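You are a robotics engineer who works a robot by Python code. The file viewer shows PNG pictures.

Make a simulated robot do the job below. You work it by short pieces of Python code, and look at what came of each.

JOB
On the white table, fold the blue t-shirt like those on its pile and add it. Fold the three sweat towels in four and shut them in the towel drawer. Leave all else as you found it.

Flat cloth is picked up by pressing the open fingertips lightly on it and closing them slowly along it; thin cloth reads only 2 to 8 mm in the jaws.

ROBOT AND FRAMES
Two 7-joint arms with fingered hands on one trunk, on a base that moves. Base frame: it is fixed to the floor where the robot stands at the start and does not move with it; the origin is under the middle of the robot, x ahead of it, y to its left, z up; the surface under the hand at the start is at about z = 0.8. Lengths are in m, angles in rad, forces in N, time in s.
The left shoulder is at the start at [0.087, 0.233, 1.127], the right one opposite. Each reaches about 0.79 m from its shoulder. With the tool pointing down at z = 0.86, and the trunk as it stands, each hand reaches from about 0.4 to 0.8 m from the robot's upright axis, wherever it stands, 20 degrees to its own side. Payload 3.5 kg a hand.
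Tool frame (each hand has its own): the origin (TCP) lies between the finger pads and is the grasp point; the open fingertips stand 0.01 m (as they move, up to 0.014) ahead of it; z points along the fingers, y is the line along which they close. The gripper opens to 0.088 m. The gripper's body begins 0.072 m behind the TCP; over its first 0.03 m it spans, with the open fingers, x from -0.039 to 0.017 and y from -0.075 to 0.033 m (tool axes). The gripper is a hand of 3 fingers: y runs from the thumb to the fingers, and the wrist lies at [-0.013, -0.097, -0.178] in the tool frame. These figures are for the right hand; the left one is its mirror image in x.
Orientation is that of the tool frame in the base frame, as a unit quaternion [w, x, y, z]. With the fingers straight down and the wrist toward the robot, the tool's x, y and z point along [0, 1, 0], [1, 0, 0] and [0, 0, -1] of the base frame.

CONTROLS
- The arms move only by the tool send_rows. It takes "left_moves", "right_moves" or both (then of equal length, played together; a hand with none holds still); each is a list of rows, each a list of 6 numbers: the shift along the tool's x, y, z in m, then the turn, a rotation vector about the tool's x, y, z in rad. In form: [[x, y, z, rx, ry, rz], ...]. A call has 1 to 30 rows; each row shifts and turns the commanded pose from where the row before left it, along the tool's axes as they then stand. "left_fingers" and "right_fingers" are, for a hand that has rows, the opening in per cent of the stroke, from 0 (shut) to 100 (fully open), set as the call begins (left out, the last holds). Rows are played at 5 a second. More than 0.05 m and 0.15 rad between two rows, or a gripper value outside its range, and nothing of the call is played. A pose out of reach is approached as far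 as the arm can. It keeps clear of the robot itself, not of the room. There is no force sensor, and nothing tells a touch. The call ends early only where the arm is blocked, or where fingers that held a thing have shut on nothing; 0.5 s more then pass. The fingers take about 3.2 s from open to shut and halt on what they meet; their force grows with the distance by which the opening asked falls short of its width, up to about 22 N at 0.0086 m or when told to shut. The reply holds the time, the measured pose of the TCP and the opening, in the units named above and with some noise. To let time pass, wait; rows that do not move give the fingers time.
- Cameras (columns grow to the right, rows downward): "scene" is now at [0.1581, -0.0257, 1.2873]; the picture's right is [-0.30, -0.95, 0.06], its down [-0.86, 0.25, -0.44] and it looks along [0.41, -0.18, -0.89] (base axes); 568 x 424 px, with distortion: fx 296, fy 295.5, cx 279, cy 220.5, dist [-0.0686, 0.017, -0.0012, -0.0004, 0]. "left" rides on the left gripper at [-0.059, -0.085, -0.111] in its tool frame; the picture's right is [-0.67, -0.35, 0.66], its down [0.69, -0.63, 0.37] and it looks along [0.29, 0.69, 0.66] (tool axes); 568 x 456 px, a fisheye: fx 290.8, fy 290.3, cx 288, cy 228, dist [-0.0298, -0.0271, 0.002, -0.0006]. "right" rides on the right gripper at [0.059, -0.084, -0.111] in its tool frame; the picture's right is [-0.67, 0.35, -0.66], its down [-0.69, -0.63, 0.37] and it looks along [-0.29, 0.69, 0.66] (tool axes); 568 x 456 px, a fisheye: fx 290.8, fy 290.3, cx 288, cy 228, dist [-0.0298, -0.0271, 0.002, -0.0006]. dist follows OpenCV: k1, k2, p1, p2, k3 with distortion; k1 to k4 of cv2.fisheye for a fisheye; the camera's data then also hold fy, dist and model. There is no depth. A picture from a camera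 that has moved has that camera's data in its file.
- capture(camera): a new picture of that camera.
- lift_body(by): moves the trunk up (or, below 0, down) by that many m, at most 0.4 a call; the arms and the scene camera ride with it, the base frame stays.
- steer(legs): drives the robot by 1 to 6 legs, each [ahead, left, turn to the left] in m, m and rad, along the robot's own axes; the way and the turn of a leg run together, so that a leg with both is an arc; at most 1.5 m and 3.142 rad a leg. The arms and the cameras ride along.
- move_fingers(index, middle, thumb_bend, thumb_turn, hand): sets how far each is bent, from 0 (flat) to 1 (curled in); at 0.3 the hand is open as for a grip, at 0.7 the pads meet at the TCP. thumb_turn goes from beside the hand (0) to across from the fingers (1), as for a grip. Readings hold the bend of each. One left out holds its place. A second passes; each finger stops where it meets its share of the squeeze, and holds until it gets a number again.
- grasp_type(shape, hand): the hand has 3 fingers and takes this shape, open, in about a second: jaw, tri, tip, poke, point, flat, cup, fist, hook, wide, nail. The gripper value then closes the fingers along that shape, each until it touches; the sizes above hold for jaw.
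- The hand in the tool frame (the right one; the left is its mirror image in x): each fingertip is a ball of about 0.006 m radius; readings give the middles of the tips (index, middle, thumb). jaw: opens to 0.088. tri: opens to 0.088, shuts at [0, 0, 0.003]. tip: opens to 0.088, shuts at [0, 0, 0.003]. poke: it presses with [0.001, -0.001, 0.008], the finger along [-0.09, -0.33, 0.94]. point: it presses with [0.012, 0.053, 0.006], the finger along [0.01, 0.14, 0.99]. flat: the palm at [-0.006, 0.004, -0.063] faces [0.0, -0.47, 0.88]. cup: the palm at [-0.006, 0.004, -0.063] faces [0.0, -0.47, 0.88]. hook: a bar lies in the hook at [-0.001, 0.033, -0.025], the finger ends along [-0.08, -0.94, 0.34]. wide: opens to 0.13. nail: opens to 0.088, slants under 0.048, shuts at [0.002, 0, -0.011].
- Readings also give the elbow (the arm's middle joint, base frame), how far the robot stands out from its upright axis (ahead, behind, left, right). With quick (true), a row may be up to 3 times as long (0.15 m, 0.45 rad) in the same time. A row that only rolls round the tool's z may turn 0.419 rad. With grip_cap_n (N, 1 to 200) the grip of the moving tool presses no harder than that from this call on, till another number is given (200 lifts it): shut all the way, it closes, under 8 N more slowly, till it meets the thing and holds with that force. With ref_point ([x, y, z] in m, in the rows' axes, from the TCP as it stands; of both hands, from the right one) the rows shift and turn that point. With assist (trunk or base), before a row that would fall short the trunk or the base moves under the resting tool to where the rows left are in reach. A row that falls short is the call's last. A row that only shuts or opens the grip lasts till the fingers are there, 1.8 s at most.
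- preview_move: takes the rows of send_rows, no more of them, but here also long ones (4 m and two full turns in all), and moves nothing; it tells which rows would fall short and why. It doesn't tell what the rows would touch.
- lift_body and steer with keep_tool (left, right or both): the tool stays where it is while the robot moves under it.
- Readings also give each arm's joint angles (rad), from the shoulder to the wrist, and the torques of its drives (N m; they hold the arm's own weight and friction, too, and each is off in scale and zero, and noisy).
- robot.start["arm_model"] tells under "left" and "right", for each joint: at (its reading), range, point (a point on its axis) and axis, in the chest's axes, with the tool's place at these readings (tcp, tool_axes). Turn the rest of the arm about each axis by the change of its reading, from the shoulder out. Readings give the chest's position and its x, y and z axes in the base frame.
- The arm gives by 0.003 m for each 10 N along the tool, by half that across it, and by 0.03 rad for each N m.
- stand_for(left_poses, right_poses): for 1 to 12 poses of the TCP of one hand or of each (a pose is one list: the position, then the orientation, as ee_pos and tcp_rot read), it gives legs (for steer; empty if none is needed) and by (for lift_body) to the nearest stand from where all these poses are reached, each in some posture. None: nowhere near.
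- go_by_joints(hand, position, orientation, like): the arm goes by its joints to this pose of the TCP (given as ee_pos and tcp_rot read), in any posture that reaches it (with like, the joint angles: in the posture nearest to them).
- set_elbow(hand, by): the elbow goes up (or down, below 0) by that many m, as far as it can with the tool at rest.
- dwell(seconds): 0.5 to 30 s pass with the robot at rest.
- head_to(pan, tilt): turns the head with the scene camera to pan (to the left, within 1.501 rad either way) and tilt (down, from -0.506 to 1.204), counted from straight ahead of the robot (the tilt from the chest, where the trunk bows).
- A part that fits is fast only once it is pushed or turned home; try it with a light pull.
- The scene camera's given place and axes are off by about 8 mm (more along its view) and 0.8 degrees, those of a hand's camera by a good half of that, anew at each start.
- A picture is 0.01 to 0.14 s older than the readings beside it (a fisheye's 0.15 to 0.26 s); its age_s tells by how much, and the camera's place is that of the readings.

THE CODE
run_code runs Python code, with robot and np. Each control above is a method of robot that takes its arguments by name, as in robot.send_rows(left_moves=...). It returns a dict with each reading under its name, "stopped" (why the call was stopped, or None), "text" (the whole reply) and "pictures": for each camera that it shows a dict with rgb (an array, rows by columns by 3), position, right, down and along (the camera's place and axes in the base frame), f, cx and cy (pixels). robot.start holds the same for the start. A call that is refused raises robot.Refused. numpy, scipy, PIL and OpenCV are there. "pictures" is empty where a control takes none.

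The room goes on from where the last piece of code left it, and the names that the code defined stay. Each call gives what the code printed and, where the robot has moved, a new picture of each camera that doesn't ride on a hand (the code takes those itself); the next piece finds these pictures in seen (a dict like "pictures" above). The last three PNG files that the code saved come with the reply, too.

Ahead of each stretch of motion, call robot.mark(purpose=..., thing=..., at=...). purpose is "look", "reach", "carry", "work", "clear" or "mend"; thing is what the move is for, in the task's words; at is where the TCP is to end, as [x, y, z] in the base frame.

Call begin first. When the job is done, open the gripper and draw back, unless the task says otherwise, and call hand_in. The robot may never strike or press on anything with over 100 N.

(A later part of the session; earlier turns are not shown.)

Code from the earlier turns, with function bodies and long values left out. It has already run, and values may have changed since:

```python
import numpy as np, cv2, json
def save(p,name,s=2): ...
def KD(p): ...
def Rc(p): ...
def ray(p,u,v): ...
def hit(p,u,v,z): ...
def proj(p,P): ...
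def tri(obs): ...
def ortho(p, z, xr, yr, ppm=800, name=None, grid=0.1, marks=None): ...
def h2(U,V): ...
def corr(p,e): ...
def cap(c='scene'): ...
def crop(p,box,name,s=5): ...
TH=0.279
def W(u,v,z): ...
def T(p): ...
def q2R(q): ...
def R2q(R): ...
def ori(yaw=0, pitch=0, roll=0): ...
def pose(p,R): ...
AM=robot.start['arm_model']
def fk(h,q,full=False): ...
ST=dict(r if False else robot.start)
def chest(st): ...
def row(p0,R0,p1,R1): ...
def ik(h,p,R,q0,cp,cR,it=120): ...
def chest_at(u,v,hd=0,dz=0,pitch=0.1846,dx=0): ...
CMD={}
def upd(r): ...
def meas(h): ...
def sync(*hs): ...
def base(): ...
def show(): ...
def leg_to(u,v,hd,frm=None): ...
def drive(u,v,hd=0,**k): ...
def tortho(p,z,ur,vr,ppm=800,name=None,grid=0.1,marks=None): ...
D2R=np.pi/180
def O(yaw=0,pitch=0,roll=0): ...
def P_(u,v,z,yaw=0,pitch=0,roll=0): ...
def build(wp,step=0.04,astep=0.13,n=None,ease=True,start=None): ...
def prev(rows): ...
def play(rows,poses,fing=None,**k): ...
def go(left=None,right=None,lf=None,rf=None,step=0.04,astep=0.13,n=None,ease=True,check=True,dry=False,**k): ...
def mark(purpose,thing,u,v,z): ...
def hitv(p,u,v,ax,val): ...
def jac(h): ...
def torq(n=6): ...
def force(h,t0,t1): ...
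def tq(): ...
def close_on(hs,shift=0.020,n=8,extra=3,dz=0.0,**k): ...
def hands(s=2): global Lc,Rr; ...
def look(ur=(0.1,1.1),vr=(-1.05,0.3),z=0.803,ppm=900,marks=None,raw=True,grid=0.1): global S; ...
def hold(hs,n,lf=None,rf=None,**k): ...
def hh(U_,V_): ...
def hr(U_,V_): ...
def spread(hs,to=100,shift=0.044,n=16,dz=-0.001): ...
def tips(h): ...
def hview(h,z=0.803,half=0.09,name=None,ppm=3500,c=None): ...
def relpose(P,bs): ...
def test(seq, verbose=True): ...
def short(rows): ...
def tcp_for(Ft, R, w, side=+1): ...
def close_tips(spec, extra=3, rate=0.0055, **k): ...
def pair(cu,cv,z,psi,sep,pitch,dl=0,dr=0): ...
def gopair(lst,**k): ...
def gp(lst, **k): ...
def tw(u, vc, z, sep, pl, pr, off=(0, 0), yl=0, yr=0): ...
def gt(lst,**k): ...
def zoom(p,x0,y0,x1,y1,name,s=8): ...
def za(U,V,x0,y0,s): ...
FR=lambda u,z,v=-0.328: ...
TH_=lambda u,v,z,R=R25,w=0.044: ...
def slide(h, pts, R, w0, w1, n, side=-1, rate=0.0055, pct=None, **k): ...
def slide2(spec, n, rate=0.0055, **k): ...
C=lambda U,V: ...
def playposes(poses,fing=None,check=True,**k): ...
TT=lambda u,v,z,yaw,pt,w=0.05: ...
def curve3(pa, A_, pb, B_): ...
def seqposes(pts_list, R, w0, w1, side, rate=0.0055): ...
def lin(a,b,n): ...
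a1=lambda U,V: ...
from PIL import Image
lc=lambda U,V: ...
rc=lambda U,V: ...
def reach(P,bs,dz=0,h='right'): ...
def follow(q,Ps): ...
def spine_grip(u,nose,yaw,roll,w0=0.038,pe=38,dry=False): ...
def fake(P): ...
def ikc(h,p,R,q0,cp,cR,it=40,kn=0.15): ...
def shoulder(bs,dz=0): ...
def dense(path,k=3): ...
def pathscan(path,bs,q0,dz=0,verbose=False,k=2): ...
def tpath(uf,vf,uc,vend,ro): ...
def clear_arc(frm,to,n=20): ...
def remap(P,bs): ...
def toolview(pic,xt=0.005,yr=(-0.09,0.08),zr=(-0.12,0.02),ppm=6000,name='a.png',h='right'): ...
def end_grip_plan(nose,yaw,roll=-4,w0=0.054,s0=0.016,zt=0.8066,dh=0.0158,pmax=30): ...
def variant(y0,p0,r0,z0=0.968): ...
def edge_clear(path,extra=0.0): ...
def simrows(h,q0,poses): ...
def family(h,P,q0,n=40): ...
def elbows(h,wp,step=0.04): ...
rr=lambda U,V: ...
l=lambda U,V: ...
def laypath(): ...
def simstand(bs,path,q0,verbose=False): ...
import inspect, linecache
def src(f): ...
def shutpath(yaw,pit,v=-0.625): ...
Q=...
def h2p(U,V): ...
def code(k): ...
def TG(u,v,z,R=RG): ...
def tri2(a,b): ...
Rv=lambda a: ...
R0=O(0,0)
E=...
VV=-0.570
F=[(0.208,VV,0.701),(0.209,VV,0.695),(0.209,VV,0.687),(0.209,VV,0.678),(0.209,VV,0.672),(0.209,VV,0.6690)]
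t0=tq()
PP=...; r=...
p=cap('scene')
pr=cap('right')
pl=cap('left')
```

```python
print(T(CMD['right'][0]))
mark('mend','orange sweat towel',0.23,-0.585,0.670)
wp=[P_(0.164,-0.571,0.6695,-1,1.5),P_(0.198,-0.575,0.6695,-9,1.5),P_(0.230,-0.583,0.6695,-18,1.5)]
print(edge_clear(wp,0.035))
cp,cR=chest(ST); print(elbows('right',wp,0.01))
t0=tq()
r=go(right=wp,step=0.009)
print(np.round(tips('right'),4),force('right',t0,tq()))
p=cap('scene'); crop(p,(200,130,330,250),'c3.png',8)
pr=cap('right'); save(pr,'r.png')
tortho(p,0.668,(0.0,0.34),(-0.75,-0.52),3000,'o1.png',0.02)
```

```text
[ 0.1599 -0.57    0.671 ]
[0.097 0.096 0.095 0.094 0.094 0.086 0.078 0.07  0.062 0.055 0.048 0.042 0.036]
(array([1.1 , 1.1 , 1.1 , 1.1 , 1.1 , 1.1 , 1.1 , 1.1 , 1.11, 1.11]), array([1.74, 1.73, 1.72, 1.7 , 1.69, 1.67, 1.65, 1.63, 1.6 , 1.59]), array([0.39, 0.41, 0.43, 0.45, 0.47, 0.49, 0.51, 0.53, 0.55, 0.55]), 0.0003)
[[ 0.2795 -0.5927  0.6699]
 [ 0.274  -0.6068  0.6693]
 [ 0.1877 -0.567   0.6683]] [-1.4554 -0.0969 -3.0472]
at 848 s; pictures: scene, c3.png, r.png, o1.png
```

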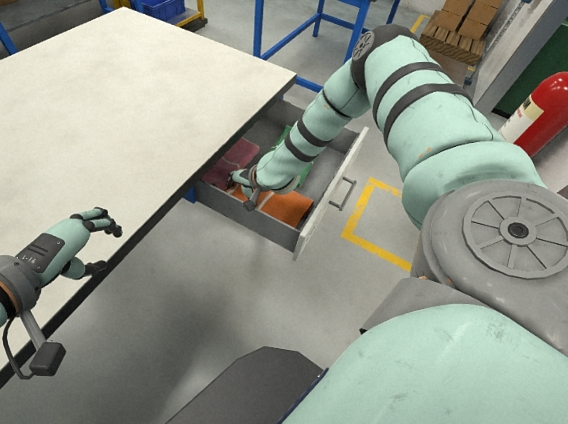

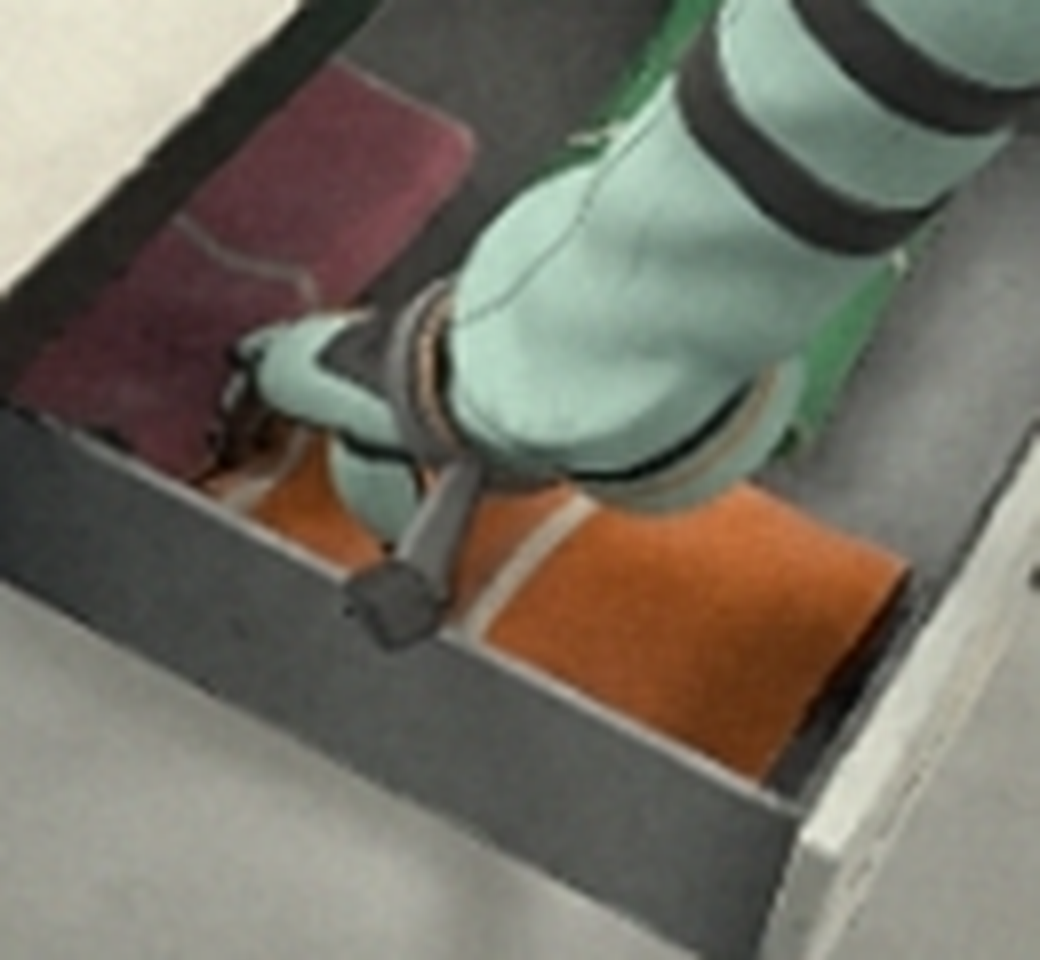

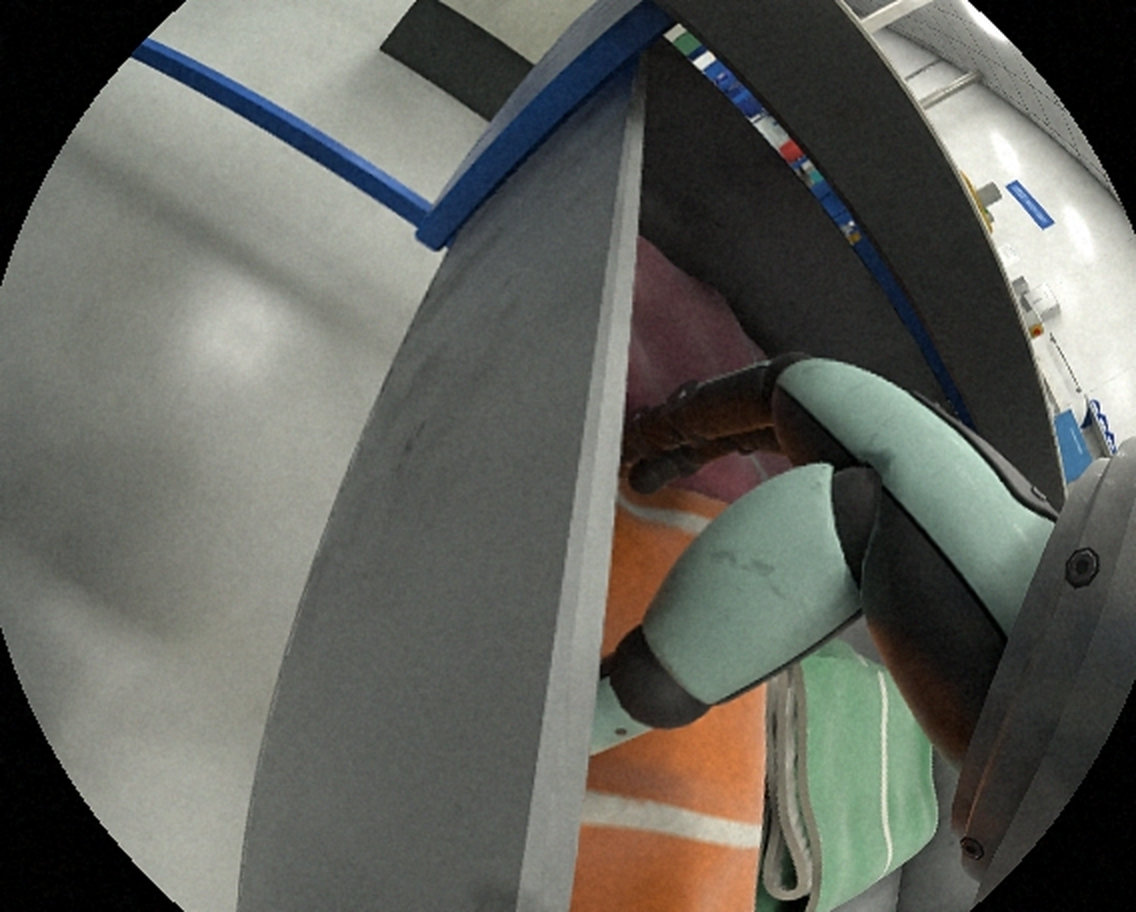

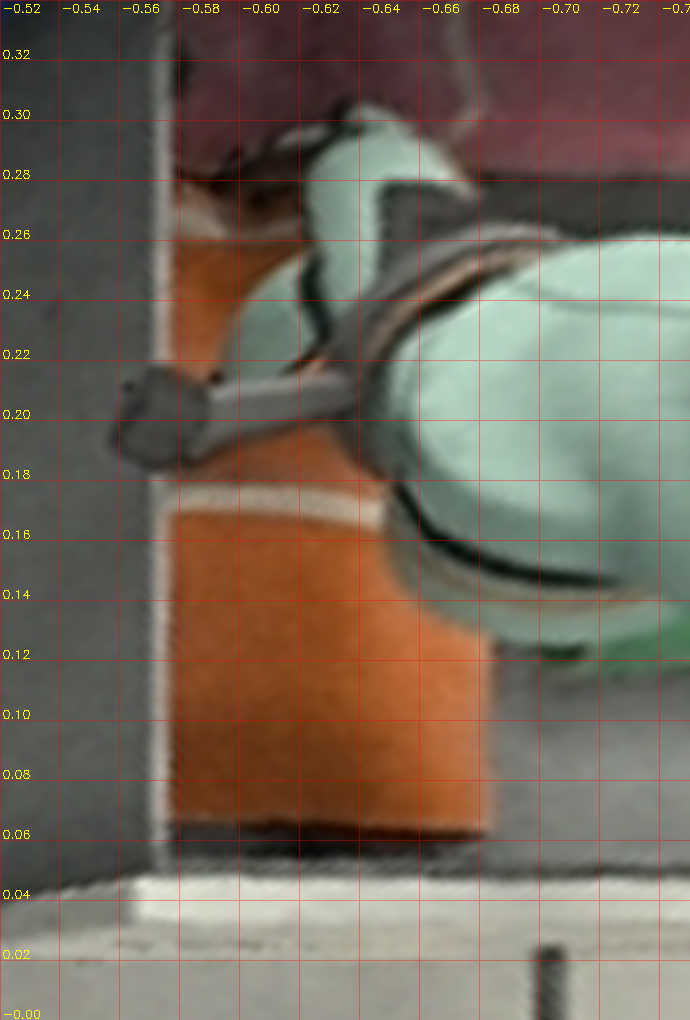

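```python
mark('clear','orange sweat towel',0.10,-0.61,0.82)
wp=[P_(0.226,-0.585,0.70,-17,2),P_(0.195,-0.60,0.755,-9,3),P_(0.16,-0.61,0.795,-3,6)]
print(edge_clear(wp,0.035)); cp,cR=chest(ST); print(elbows('right',wp,0.03))
r=go(right=wp,step=0.028)
pr=cap('right'); crop(pr,(20,170,330,456),'c2.png',3); print(T(pr['position']))
p=cap('scene'); crop(p,(200,130,330,250),'c3.png',8)
tortho(pr,0.658,(0.03,0.34),(-0.75,-0.50),3000,'o1.png',0.02)
```

```text
[0.036 0.032 0.028 0.025 0.023 0.023 0.022 0.028 0.036 0.045 0.055 0.065 0.077]
(array([1.12, 1.14, 1.16, 1.17, 1.19, 1.19, 1.19]), array([1.63, 1.7 , 1.77, 1.83, 1.89, 1.93, 1.95]), array([0.56, 0.55, 0.5 , 0.42, 0.36, 0.3 , 0.26]), 0.0002)
[ 0.0675 -0.5453  0.8949]
at 850 s; pictures: scene, c2.png, c3.png, o1.png
```

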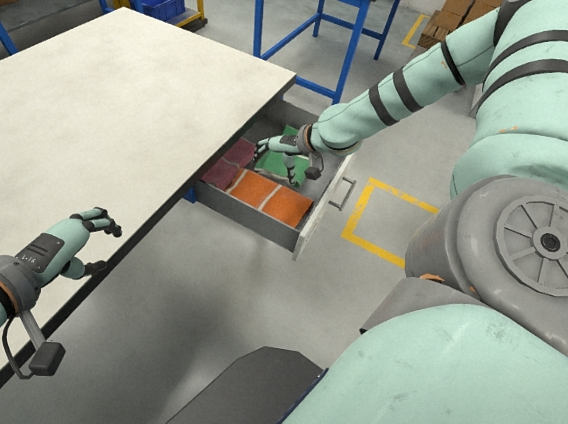

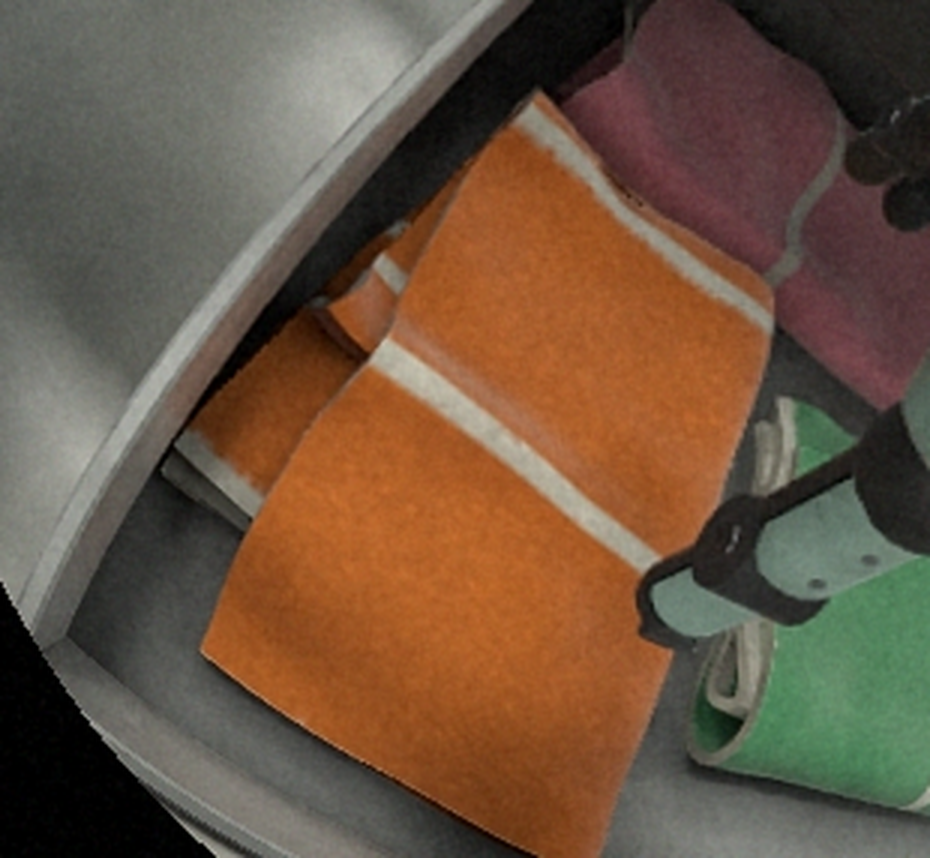

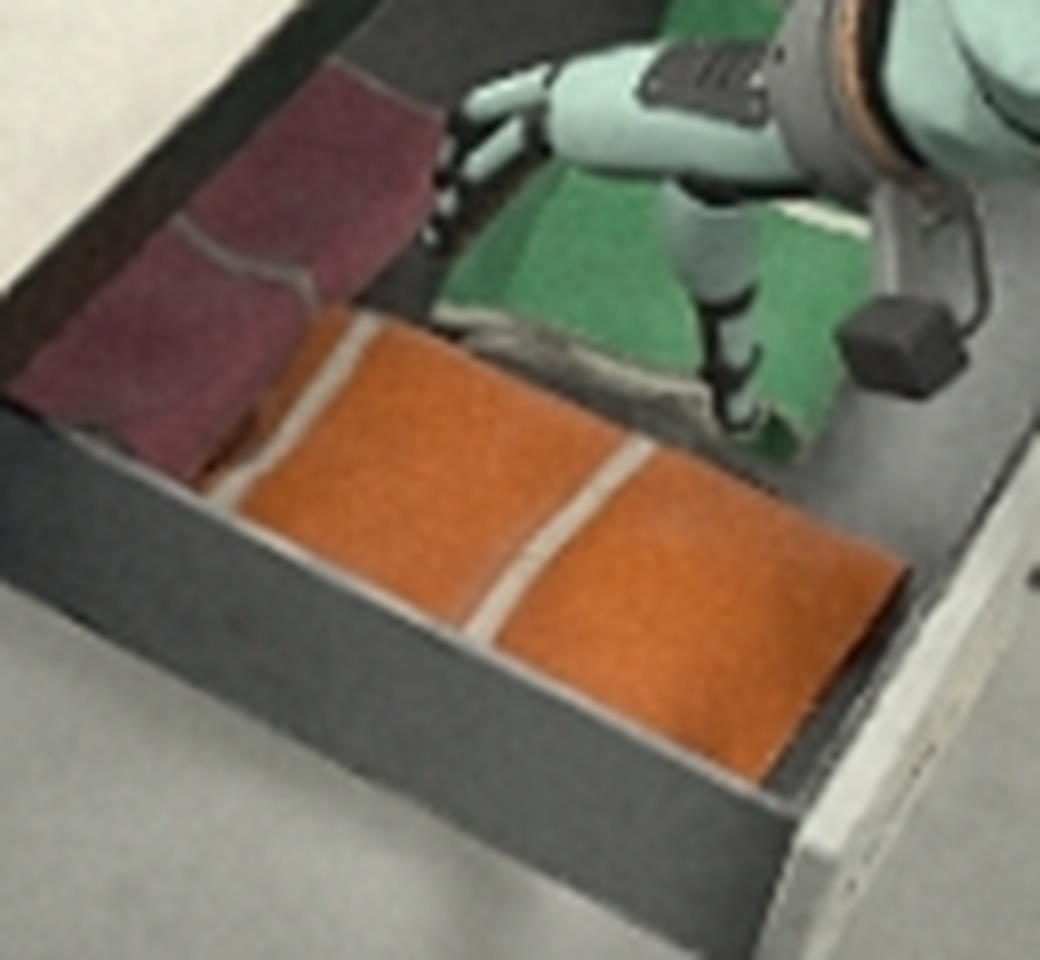

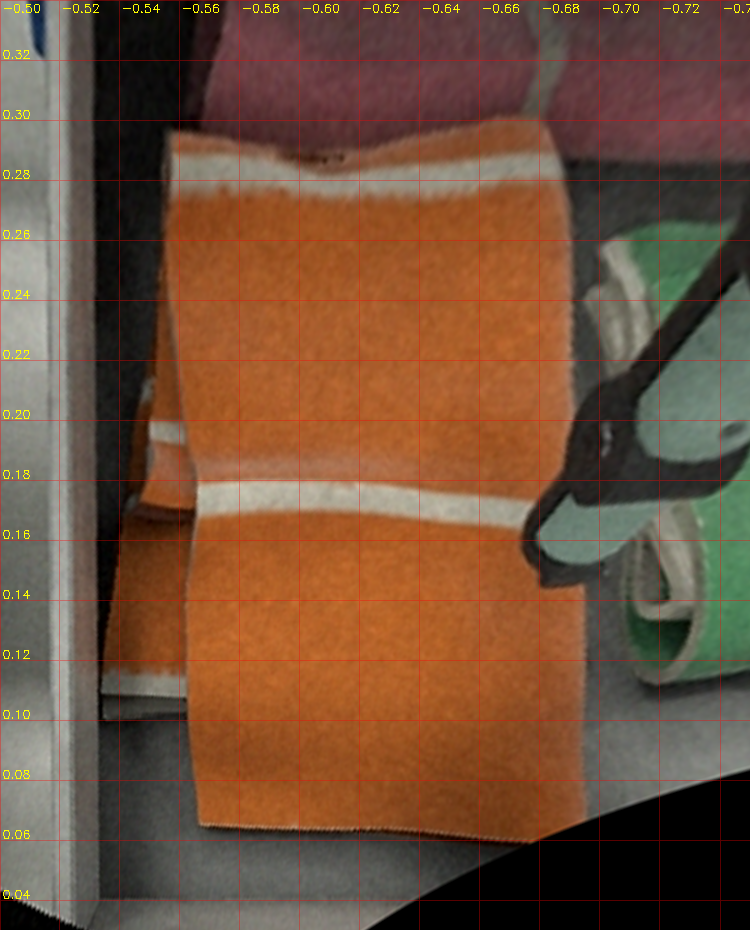

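```python
def avg(cam,n=8):
    ps=[cap(cam) for _ in range(n)]; q=dict(ps[0]); q['rgb']=np.mean([a['rgb'] for a in ps],axis=0); return q
def bright(q,box,name,s,g=0.55):
    a=np.clip(q['rgb'][box[1]:box[3],box[0]:box[2]]/255.,0,1)**g*255
    im=Image.fromarray(a.astype(np.uint8)); im.resize((im.width*s,im.height*s),Image.LANCZOS).save(name)
pS=avg('scene'); pR=avg('right')
bright(pS,(280,190,325,240),'c1.png',20)
bright(pR,(60,310,220,456),'c2.png',6)
X,e=tri([(p,*za(757,783,200,130,8)),(pr,*za(215,665,20,170,3))]); print('L1 hem near corner',T(X).round(3),np.round(e,4))
X,e=tri([(p,*za(482,635,200,130,8)),(pr,*za(395,362,20,170,3))]); print('L1 stripe',T(X).round(3),np.round(e,4))
```

```text
L1 hem near corner [ 0.065 -0.569  0.68 ] [0.0002 0.0002]
L1 stripe [ 0.164 -0.57   0.681] [0.0009 0.0009]
at 850 s; pictures: c1.png, c2.png
```

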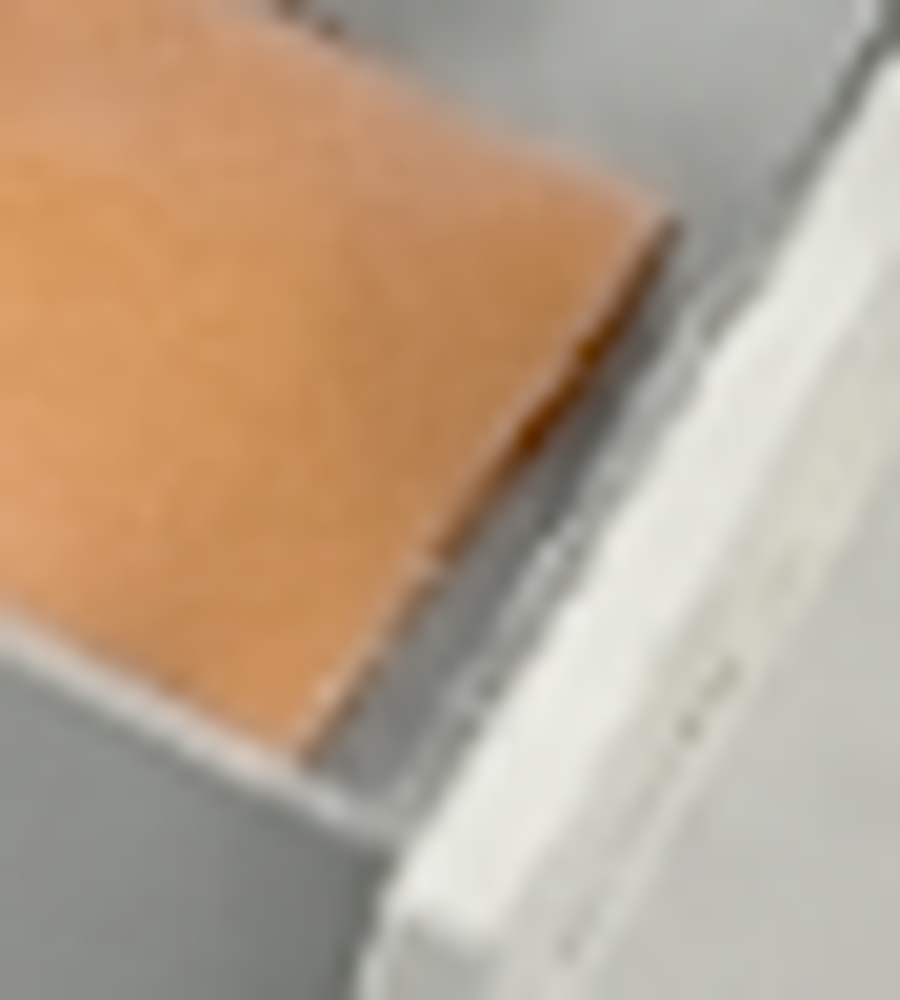

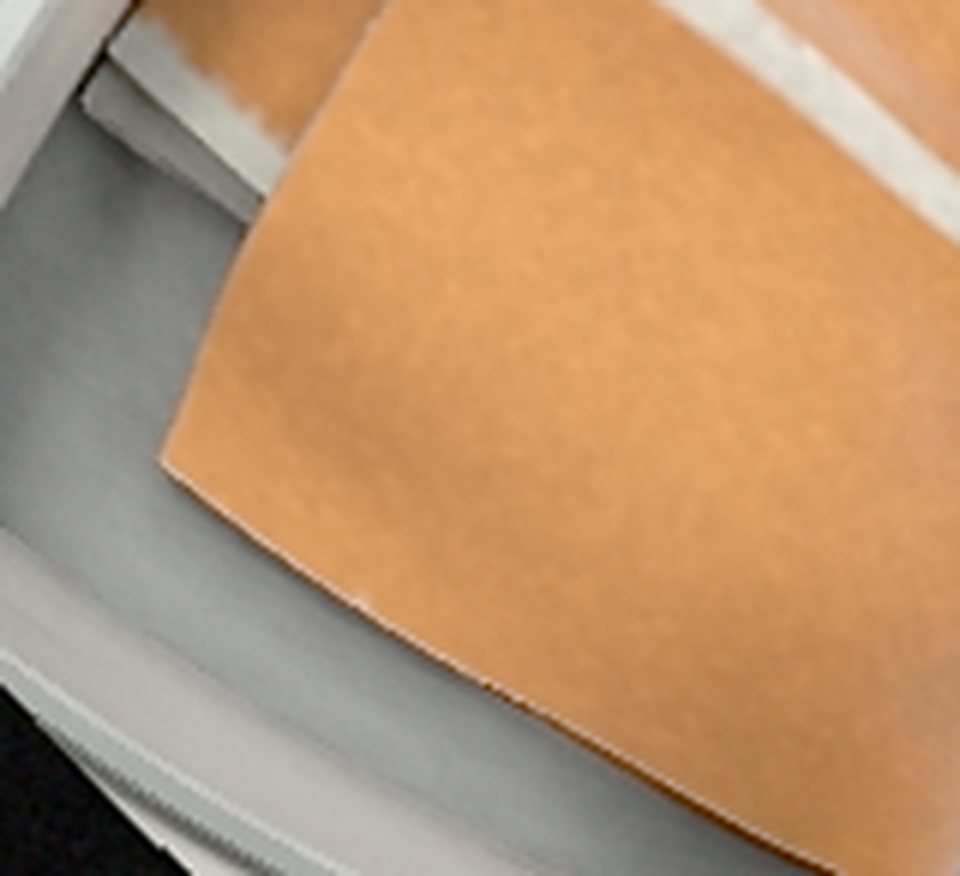

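```python
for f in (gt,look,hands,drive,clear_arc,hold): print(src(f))
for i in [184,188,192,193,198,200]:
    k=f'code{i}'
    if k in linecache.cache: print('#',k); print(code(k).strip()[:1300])
for nm in('RL','R30','R42','RLe','RRe','RL30'):
    R=globals()[nm]; print(nm,T(R[:,1]).round(2),T(R[:,2]).round(2))
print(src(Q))
```

```text
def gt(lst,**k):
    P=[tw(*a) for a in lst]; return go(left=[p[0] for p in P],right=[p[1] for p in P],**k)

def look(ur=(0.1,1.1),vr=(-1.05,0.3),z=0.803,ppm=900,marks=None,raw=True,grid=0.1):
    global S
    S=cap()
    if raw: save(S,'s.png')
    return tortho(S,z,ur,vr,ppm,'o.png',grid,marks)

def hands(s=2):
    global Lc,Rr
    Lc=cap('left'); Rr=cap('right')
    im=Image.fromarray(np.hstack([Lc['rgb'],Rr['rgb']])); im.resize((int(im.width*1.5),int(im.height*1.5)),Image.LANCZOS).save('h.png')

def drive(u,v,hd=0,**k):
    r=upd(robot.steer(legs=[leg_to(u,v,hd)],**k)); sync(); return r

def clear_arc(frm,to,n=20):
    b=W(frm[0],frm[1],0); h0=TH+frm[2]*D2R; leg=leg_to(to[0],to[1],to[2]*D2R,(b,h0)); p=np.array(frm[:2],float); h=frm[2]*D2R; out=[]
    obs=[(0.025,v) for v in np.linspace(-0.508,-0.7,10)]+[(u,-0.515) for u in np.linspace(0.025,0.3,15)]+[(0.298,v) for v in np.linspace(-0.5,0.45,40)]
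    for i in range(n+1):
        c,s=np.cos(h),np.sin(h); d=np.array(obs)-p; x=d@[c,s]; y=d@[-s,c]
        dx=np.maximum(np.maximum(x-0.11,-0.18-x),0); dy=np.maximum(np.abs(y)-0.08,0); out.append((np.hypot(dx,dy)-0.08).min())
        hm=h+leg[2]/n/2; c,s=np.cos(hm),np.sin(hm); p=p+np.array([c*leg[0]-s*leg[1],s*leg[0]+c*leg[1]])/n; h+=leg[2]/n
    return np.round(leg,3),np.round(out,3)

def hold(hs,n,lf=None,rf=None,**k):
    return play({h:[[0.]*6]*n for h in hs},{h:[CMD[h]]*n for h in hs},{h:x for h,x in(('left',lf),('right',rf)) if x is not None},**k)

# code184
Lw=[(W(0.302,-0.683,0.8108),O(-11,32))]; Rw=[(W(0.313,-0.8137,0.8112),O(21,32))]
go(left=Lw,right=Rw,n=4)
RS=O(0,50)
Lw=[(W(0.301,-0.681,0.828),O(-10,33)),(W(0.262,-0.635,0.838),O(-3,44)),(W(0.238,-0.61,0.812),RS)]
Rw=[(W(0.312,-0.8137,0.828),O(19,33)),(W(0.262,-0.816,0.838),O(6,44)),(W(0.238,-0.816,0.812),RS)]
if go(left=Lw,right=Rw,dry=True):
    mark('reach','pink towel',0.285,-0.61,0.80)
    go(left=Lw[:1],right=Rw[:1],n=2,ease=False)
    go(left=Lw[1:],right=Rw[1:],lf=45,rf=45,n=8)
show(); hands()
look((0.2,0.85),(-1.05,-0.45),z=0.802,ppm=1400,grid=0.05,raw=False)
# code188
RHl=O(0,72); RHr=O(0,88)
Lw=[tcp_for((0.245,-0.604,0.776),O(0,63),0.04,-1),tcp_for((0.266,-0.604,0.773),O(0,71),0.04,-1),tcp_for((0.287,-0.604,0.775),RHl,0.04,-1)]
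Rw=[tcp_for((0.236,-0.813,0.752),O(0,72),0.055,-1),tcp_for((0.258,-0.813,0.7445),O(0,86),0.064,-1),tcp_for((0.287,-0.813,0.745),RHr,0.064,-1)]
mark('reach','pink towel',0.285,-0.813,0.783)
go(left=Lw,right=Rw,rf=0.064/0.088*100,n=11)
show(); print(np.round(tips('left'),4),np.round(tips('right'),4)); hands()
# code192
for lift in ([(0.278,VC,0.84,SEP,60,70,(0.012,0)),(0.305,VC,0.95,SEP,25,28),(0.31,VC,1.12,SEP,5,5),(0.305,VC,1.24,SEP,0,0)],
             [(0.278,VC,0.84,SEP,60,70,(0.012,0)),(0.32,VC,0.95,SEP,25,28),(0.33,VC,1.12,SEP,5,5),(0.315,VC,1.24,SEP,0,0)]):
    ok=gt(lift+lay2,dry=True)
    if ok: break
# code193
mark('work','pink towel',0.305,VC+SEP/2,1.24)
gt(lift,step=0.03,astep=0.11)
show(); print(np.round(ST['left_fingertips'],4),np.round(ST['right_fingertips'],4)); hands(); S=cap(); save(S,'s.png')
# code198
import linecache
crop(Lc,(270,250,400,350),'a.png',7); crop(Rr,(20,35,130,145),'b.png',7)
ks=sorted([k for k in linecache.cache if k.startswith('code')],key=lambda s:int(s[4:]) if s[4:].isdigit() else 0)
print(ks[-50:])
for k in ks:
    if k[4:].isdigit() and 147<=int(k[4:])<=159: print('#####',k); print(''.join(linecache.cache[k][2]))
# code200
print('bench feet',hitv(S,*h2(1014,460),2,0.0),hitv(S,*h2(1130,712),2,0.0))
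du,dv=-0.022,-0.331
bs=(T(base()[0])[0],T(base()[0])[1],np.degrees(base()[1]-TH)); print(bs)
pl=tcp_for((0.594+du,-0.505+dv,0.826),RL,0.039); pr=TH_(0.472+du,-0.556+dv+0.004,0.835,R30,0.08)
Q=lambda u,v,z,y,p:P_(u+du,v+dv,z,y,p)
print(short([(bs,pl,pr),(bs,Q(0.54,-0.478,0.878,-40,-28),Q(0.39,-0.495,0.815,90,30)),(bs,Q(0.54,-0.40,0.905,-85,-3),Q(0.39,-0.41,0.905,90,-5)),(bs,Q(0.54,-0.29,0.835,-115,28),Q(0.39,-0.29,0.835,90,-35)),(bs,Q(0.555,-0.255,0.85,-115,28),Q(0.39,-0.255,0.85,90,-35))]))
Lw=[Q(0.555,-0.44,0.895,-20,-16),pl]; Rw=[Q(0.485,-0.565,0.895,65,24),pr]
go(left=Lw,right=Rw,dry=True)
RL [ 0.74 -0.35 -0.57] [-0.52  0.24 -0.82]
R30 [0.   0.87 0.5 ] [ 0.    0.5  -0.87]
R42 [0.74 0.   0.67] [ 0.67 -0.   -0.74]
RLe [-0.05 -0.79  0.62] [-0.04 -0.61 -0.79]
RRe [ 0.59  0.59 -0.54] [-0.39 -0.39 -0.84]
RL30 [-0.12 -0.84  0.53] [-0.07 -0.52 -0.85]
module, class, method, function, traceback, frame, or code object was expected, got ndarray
at 850 s; pictures: none, as the robot has not moved
```

```python
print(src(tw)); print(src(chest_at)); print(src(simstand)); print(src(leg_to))
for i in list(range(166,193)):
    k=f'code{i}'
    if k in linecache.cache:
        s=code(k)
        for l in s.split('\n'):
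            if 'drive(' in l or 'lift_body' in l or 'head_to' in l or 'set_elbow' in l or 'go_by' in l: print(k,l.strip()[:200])
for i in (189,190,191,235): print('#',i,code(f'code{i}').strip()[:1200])
print(ST['left_joint angles'],ST['right_joint angles'])
bs=(T(base()[0])[0],T(base()[0])[1],np.degrees(base()[1]-TH)); print(bs)
```

```text
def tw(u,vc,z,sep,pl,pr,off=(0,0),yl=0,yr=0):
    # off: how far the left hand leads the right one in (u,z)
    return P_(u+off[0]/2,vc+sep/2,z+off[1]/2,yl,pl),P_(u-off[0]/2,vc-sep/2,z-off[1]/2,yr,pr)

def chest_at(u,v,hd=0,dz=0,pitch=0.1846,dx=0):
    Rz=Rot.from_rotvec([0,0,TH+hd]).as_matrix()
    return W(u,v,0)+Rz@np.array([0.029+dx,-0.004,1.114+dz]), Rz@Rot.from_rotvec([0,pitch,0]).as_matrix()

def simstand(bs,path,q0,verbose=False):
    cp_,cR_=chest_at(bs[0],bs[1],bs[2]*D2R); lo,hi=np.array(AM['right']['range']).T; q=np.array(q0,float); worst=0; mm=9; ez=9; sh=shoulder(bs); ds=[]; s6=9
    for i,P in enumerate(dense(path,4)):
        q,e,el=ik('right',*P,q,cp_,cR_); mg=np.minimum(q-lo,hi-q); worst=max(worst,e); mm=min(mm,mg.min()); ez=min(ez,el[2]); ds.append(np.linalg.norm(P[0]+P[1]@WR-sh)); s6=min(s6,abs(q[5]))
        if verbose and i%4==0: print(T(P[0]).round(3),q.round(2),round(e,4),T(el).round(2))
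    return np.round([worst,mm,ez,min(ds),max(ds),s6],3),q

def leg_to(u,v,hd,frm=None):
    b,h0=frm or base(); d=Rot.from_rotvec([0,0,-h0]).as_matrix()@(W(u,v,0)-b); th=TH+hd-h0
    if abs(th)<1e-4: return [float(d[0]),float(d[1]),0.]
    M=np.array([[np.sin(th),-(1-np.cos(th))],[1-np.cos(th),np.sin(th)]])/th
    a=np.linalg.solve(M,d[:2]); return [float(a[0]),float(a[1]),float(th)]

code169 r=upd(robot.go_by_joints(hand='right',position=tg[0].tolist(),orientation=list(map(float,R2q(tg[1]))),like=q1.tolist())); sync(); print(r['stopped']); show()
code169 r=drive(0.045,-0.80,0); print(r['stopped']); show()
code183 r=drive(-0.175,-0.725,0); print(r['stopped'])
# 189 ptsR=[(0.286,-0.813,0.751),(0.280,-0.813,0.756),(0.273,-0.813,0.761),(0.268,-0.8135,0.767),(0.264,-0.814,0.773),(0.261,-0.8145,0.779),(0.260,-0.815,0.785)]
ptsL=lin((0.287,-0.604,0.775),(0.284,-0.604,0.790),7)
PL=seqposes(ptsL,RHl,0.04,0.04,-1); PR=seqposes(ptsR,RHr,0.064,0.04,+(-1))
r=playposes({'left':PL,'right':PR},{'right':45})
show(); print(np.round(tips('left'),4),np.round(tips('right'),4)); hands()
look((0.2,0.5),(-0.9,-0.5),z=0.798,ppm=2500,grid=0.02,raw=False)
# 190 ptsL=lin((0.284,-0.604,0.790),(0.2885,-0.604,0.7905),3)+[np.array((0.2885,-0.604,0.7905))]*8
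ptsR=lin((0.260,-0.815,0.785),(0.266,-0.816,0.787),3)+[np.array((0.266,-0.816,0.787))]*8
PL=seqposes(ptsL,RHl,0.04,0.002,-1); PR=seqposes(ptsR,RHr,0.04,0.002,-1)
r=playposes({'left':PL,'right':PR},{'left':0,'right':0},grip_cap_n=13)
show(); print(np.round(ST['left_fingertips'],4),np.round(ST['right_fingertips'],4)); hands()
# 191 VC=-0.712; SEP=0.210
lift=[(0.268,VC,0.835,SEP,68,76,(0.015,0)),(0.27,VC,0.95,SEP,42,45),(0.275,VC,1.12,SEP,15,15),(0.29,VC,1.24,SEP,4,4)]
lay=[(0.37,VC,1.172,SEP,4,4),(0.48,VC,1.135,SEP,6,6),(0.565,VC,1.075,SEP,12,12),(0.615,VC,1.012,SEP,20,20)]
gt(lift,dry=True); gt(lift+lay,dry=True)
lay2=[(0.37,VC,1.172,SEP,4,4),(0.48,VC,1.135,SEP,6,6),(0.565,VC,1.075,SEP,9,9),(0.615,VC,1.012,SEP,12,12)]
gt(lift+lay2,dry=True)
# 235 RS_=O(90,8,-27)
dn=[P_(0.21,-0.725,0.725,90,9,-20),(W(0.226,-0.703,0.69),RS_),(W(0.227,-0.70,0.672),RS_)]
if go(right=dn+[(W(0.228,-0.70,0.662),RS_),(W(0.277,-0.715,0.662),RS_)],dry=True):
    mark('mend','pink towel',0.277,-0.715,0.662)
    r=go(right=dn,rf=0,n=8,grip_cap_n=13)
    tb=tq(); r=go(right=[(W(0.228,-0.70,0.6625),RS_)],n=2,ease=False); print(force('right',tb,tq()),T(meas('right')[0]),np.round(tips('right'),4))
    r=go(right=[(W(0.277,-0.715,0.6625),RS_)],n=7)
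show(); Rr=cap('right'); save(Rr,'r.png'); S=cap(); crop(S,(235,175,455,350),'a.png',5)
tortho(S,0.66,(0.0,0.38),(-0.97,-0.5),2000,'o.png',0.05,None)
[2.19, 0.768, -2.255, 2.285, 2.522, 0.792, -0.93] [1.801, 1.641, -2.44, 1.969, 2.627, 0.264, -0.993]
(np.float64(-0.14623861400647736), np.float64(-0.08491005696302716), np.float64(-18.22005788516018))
at 850 s; pictures: none, as the robot has not moved
```

```python
VC=-0.17; SEP=0.214
def simseq(h,q0,seq,verbose=True):
    # seq: list of (name, stand, [poses]); stands are held, the hand rides along between them
    lo,hi=np.array(AM[h]['range']).T; q=np.array(q0,float); res=[]
    for nm,bs_,path in seq:
        cp_,cR_=chest_at(bs_[0],bs_[1],bs_[2]*D2R)
        P0=fk(h,q,cp_,cR_)[:2]; worst=0; mm=9; els=[]; dq=0; jm=-1
        for P in dense([P0]+list(path),6):
            q2,e,el=ik(h,*P,q,cp_,cR_); dq=max(dq,np.abs(q2-q).max()); q=q2; mg=np.minimum(q-lo,hi-q); worst=max(worst,e)
            if mg.min()<mm: mm=mg.min(); jm=int(mg.argmin())+1
            els.append(T(el))
        els=np.array(els); k=els[:,2].argmin()
        res.append((worst,mm))
        if verbose: print(f'{nm:8s} err {worst:.4f} marg {mm:.2f}(j{jm}) dq {dq:.2f} lowest elbow',els[k].round(2),'q',q.round(2))
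    return q,res
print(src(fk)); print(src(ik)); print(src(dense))
SD=(-0.146,-0.085,-18.2); S0_=(-0.05,-0.12,0); S1_=(-0.175,VC-0.012,0); S2_=(0.028,VC-0.04,0)
VT=VC+0.065
seqR=[('grip',SD,[P_(0.21,-0.62,0.72,0,-8),P_(0.245,-0.62,0.66,0,-13),P_(0.225,-0.62,0.665,0,-28)]),
 ('out',SD,[P_(0.18,-0.62,0.77,0,-35),P_(0.165,-0.62,0.87,2,-35),P_(0.165,-0.56,0.97,0,-36),P_(0.20,-0.40,0.99,-8,-36)]),
 ('lay',S0_,[P_(0.27,VT,0.955,0,-38),P_(0.34,VT,0.915,0,-35),P_(0.42,VT,0.86,0,-32),P_(0.456,VT,0.826,0,-30),P_(0.49,VT,0.86,0,-12)]),
 ('flip',S0_,[P_(0.42,VC+0.10,0.89,60,-15),P_(0.37,VC+0.10,0.82,90,-20),P_(0.37,VC+0.03,0.91,90,-5),P_(0.37,VC-0.06,0.88,90,15),P_(0.37,VC-0.11,0.82,90,30),P_(0.33,VC-0.16,0.87,60,35)]),
 ('pinch',S1_,[P_(0.24,VC-0.107,0.80,0,68),P_(0.28,VC-0.107,0.797,0,72)]),
 ('fold1',S1_,[tw(*a)[1] for a in [(0.278,VC,0.84,SEP,60,60),(0.32,VC,0.95,SEP,25,28),(0.33,VC,1.12,SEP,5,5),(0.315,VC,1.24,SEP,0,0),(0.298,VC,1.205,SEP,0,0),(0.48,VC,1.135,SEP,6,6),(0.618,VC,1.012,SEP,12,12),(0.483,VC,0.985,SEP,20,20),(0.374,VC,0.828,SEP,42,42)]]),
 ('fold2',S2_,[P_(0.42,VC-0.16,0.89,65,24),P_(0.393,VC-0.10,0.815,90,30),P_(0.394,VC-0.024,0.905,90,-5),P_(0.396,VC+0.092,0.838,90,-35),P_(0.40,VC+0.12,0.88,80,-25)]),
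 ('endgrip',S2_,[P_(0.52,VC+0.06,0.89,10,-15),P_(0.53,VC+0.06,0.82,0,-28),P_(0.40,VC-0.1,1.02,-2,-22)])]
_=simseq('right',ST['right_joint angles'],seqR)
```

```text
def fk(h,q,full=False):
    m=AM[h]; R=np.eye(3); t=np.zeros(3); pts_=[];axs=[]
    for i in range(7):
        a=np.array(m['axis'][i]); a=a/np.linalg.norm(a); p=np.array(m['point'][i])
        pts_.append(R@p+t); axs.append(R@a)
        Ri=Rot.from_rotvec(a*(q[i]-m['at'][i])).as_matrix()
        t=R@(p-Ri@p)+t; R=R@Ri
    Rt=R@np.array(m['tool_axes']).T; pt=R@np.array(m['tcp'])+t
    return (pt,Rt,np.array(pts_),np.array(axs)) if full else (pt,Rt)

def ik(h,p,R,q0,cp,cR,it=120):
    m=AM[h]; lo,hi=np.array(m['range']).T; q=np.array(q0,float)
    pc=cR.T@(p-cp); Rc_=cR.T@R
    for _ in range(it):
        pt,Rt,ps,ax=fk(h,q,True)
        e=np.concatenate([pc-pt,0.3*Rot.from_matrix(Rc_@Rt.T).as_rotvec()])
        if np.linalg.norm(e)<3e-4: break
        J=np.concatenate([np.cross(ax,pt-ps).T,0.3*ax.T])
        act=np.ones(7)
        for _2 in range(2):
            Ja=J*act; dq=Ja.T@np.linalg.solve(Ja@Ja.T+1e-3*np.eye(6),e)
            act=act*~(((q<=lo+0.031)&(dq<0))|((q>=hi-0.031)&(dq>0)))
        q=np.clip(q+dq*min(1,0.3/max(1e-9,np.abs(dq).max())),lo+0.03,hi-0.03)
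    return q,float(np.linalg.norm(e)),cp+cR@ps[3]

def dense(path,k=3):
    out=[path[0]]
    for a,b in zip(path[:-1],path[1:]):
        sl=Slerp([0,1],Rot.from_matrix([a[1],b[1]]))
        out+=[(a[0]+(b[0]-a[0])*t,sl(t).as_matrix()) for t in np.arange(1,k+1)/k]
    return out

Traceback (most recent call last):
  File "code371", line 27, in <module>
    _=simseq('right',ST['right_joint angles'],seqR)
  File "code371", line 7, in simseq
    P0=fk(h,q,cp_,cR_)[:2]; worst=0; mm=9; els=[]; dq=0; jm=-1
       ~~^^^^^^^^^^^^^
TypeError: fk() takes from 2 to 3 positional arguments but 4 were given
at 850 s; pictures: none, as the robot has not moved
```

```python
def simseq(h,q0,seq,verbose=True):
    lo,hi=np.array(AM[h]['range']).T; q=np.array(q0,float); res=[]
    for nm,bs_,path in seq:
        cp_,cR_=chest_at(bs_[0],bs_[1],bs_[2]*D2R)
        a,b=fk(h,q); P0=(cp_+cR_@a,cR_@b); worst=0; mm=9; els=[]; dq=0; jm=-1
        for P in dense([P0]+list(path),6):
            q2,e,el=ik(h,*P,q,cp_,cR_); dq=max(dq,np.abs(q2-q).max()); q=q2; mg=np.minimum(q-lo,hi-q); worst=max(worst,e)
            if mg.min()<mm: mm=mg.min(); jm=int(mg.argmin())+1
            els.append(T(el))
        els=np.array(els); k=els[:,2].argmin()
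        res.append((worst,mm))
        if verbose: print(f'{nm:8s} err {worst:.4f} marg {mm:.2f}(j{jm}) dq {dq:.2f} lowest elbow',els[k].round(2),'q',q.round(2))
    return q,res
_=simseq('right',ST['right_joint angles'],seqR)
fold1=[(0.278,VC,0.84,SEP,60,60),(0.32,VC,0.95,SEP,25,28),(0.33,VC,1.12,SEP,5,5),(0.315,VC,1.24,SEP,0,0),(0.298,VC,1.205,SEP,0,0),(0.48,VC,1.135,SEP,6,6),(0.618,VC,1.012,SEP,12,12),(0.483,VC,0.985,SEP,20,20),(0.374,VC,0.828,SEP,42,42)]
seqL=[('park',SD,[P_(0.30,-0.10,0.94,-45,25),P_(0.30,0.08,0.95,-20,25)]),
 ('S0',S0_,[P_(0.40,0.14,0.98,-5,25)]),
 ('pinch',S1_,[P_(0.26,VC+0.15,0.88,0,50),P_(0.24,VC+0.107,0.80,0,68),P_(0.28,VC+0.107,0.797,0,72)]),
 ('fold1',S1_,[tw(*a)[0] for a in fold1]),
 ('fold2',S2_,[P_(0.53,VC-0.06,0.895,-20,-16),P_(0.54,VC-0.115,0.82,-25,-35),P_(0.538,VC-0.016,0.906,-85,-3),P_(0.546,VC+0.095,0.84,-115,28),P_(0.55,VC+0.15,0.88,-100,25)])]
print(); _=simseq('left',ST['left_joint angles'],seqL)
```

```text
grip     err 0.0002 marg 0.03(j5) dq 0.08 lowest elbow [ 0.04 -0.58  1.09] q [ 1.58  0.86 -2.51  1.1   2.83 -0.47 -0.36]
out      err 0.0002 marg 0.03(j5) dq 0.09 lowest elbow [ 0.07 -0.56  1.1 ] q [ 2.56  1.03 -2.44  1.95  2.56 -1.09  0.92]
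lay      err 0.0003 marg 0.03(j3) dq 0.10 lowest elbow [ 0.32 -0.28  1.22] q [ 2.39  0.15 -2.54  1.49  2.25 -0.46  1.5 ]
flip     err 0.0003 marg 0.03(j3) dq 0.19 lowest elbow [ 0.17 -0.62  1.04] q [ 0.06  1.48 -0.4   2.25  2.83 -0.3  -1.62]
pinch    err 0.0141 marg 0.03(j5) dq 0.73 lowest elbow [-0.22 -0.51  0.84] q [-0.26 -0.37 -0.18  1.79  2.83 -0.54 -2.97]
fold1    err 0.2056 marg 0.03(j5) dq 0.66 lowest elbow [-0.12 -0.4   0.81] q [ 1.14 -0.27 -2.28  0.06  2.83  1.24 -1.07]
fold2    err 0.2634 marg 0.03(j5) dq 0.80 lowest elbow [ 0.31 -0.4   0.89] q [ 1.95 -0.37 -2.54  0.06 -0.57  1.77  1.94]
endgrip  err 0.2512 marg 0.03(j3) dq 0.23 lowest elbow [ 0.33 -0.24  1.06] q [ 2.21 -0.37 -2.54  0.06 -1.38  2.45  2.97]

park     err 0.1674 marg 0.03(j3) dq 0.27 lowest elbow [0.07 0.4  1.16] q [ 2.45  2.17 -2.54  2.48  2.83  0.68 -1.66]
S0       err 0.0364 marg 0.03(j3) dq 0.16 lowest elbow [0.01 0.41 1.16] q [ 2.3   1.64 -2.54  2.48  2.83  1.01 -1.37]
pinch    err 0.0189 marg 0.03(j3) dq 0.48 lowest elbow [0.11 0.18 0.93] q [ 1.08  0.61 -2.01  1.81  0.91  2.78 -2.23]
fold1    err 0.2172 marg 0.03(j5) dq 0.79 lowest elbow [ 0.09 -0.06  0.9 ] q [ 1.1  -0.19 -2.32  0.06  2.76  1.22 -0.93]
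fold2    err 0.4434 marg 0.03(j5) dq 2.28 lowest elbow [ 0.3  -0.09  0.9 ] q [ 1.66 -0.37 -1.89  0.06  2.83 -1.49 -0.77]
at 850 s; pictures: none, as the robot has not moved
```

```python
print('right from the earlier posture')
_=simseq('right',[0.3,0.98,-0.36,1.47,1.3,-0.79,0.03],seqR)
rng=np.random.default_rng(1)
def seeds(h,bs_,P,n=40):
    cp_,cR_=chest_at(bs_[0],bs_[1],bs_[2]*D2R); lo,hi=np.array(AM[h]['range']).T; out=[]
    for _ in range(n):
        q,e,el=ik(h,*P,lo+(hi-lo)*(0.15+0.7*rng.random(7)),cp_,cR_)
        if e<1e-3 and all(np.abs(q-o).max()>0.5 for o in out): out.append(q)
    return out
for h,seq in(('left',seqL[2:4]),('right',seqR[4:6])):
    cand=[]
    for q in seeds(h,seq[0][1],seq[0][2][0],50):
        qe,res=simseq(h,q,seq,False); cand.append((max(r_[0] for r_ in res),-min(r_[1] for r_ in res),q))
    cand.sort(key=lambda a:(a[0]>0.002,a[1] if a[0]<=0.002 else a[0]))
    print(h,[(round(c[0],3),round(-c[1],2),c[2].round(2).tolist()) for c in cand[:5]])
    simseq(h,cand[0][2],(seqL[2:] if h=='left' else seqR[4:]))
```

```text
right from the earlier posture
grip     err 0.0001 marg 0.96(j4) dq 0.07 lowest elbow [-0.08 -0.58  0.93] q [ 0.73  0.85 -0.6   1.1   1.46 -1.4   0.27]
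out      err 0.0001 marg 0.44(j5) dq 0.12 lowest elbow [-0.05 -0.57  0.95] q [ 1.45  1.15 -0.94  1.96  2.42 -2.17  1.71]
lay      err 0.0001 marg 0.44(j4) dq 0.14 lowest elbow [ 0.33 -0.37  1.03] q [ 1.44  0.45 -1.14  1.51  1.46 -1.82  1.87]
flip     err 0.0001 marg 0.28(j4) dq 0.18 lowest elbow [ 0.1  -0.57  0.91] q [-0.08  0.86  0.07  2.24  1.98 -0.94 -0.64]
pinch    err 0.0002 marg 0.19(j4) dq 0.48 lowest elbow [-0.16 -0.45  0.81] q [-0.05  0.12 -0.58  1.75  0.7   0.81 -1.22]
fold1    err 0.0656 marg 0.03(j6) dq 1.70 lowest elbow [-0.16 -0.45  0.81] q [ 0.28  0.08 -0.44  1.93 -0.44 -0.94  0.99]
fold2    err 0.0003 marg 0.15(j4) dq 0.37 lowest elbow [ 0.15 -0.46  0.81] q [ 1.82  0.13 -1.43  1.41  1.96 -1.43  0.67]
endgrip  err 0.0002 marg 0.32(j4) dq 0.29 lowest elbow [ 0.41 -0.37  1.11] q [ 2.25  0.98 -1.63  2.19  2.21 -1.52  2.11]
left [(0.0, np.float64(0.07), [0.67, 1.01, -1.28, 2.45, -0.22, -1.88, 2.21]), (0.052, np.float64(0.03), [-0.1, 0.29, -0.45, 2.41, -0.52, -0.86, 1.0]), (0.052, np.float64(0.03), [-0.23, -0.03, -0.31, 2.4, -0.29, -0.61, 0.43]), (0.052, np.float64(0.03), [0.2, 0.75, -0.78, 2.43, -0.48, -1.37, 1.66]), (0.052, np.float64(0.03), [-0.32, -0.37, -0.19, 2.4, 0.27, -0.54, -0.37])]
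pinch    err 0.0003 marg 0.07(j4) dq 0.11 lowest elbow [0.02 0.22 0.88] q [ 0.63  0.68 -1.45  1.82 -0.76 -1.93  2.57]
fold1    err 0.0003 marg 0.11(j4) dq 0.35 lowest elbow [0.02 0.18 0.86] q [ 0.49  0.55 -0.74  1.98 -0.26 -1.26  1.57]
fold2    err 0.0003 marg 0.19(j6) dq 0.33 lowest elbow [0.22 0.15 0.86] q [ 0.84  0.42  0.18  1.27  2.48 -2.54 -0.28]
right [(0.0, np.float64(0.06), [0.89, 0.6, -1.82, 1.92, -0.18, -2.51, 2.89]), (0.0, np.float64(0.03), [0.58, 0.62, -1.48, 1.92, -0.74, -1.98, 2.45]), (0.066, np.float64(0.03), [-0.13, 0.2, -0.69, 1.9, -1.83, -0.85, 2.17]), (0.066, np.float64(0.03), [0.17, 0.48, -1.03, 1.91, -1.28, -1.37, 2.17]), (0.066, np.float64(0.03), [-0.34, -0.14, -0.42, 1.89, 0.17, 0.52, -0.75])]
pinch    err 0.0002 marg 0.06(j7) dq 0.03 lowest elbow [ 0.1  -0.54  0.91] q [ 0.95  0.57 -1.81  1.78 -0.19 -2.44  2.94]
fold1    err 0.0003 marg 0.06(j7) dq 0.46 lowest elbow [ 0.11 -0.53  0.92] q [ 0.92  0.71 -1.25  1.96  0.   -1.66  2.13]
fold2    err 0.0003 marg 0.11(j2) dq 0.29 lowest elbow [ 0.32 -0.59  0.94] q [ 2.66 -0.18 -2.38  1.4   0.07  0.65  2.29]
endgrip  err 0.0535 marg 0.03(j3) dq 1.76 lowest elbow [ 0.39 -0.32  1.18] q [ 2.82  0.76 -2.29  2.18  2.38 -0.86  1.63]
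at 850 s; pictures: none, as the robot has not moved
```

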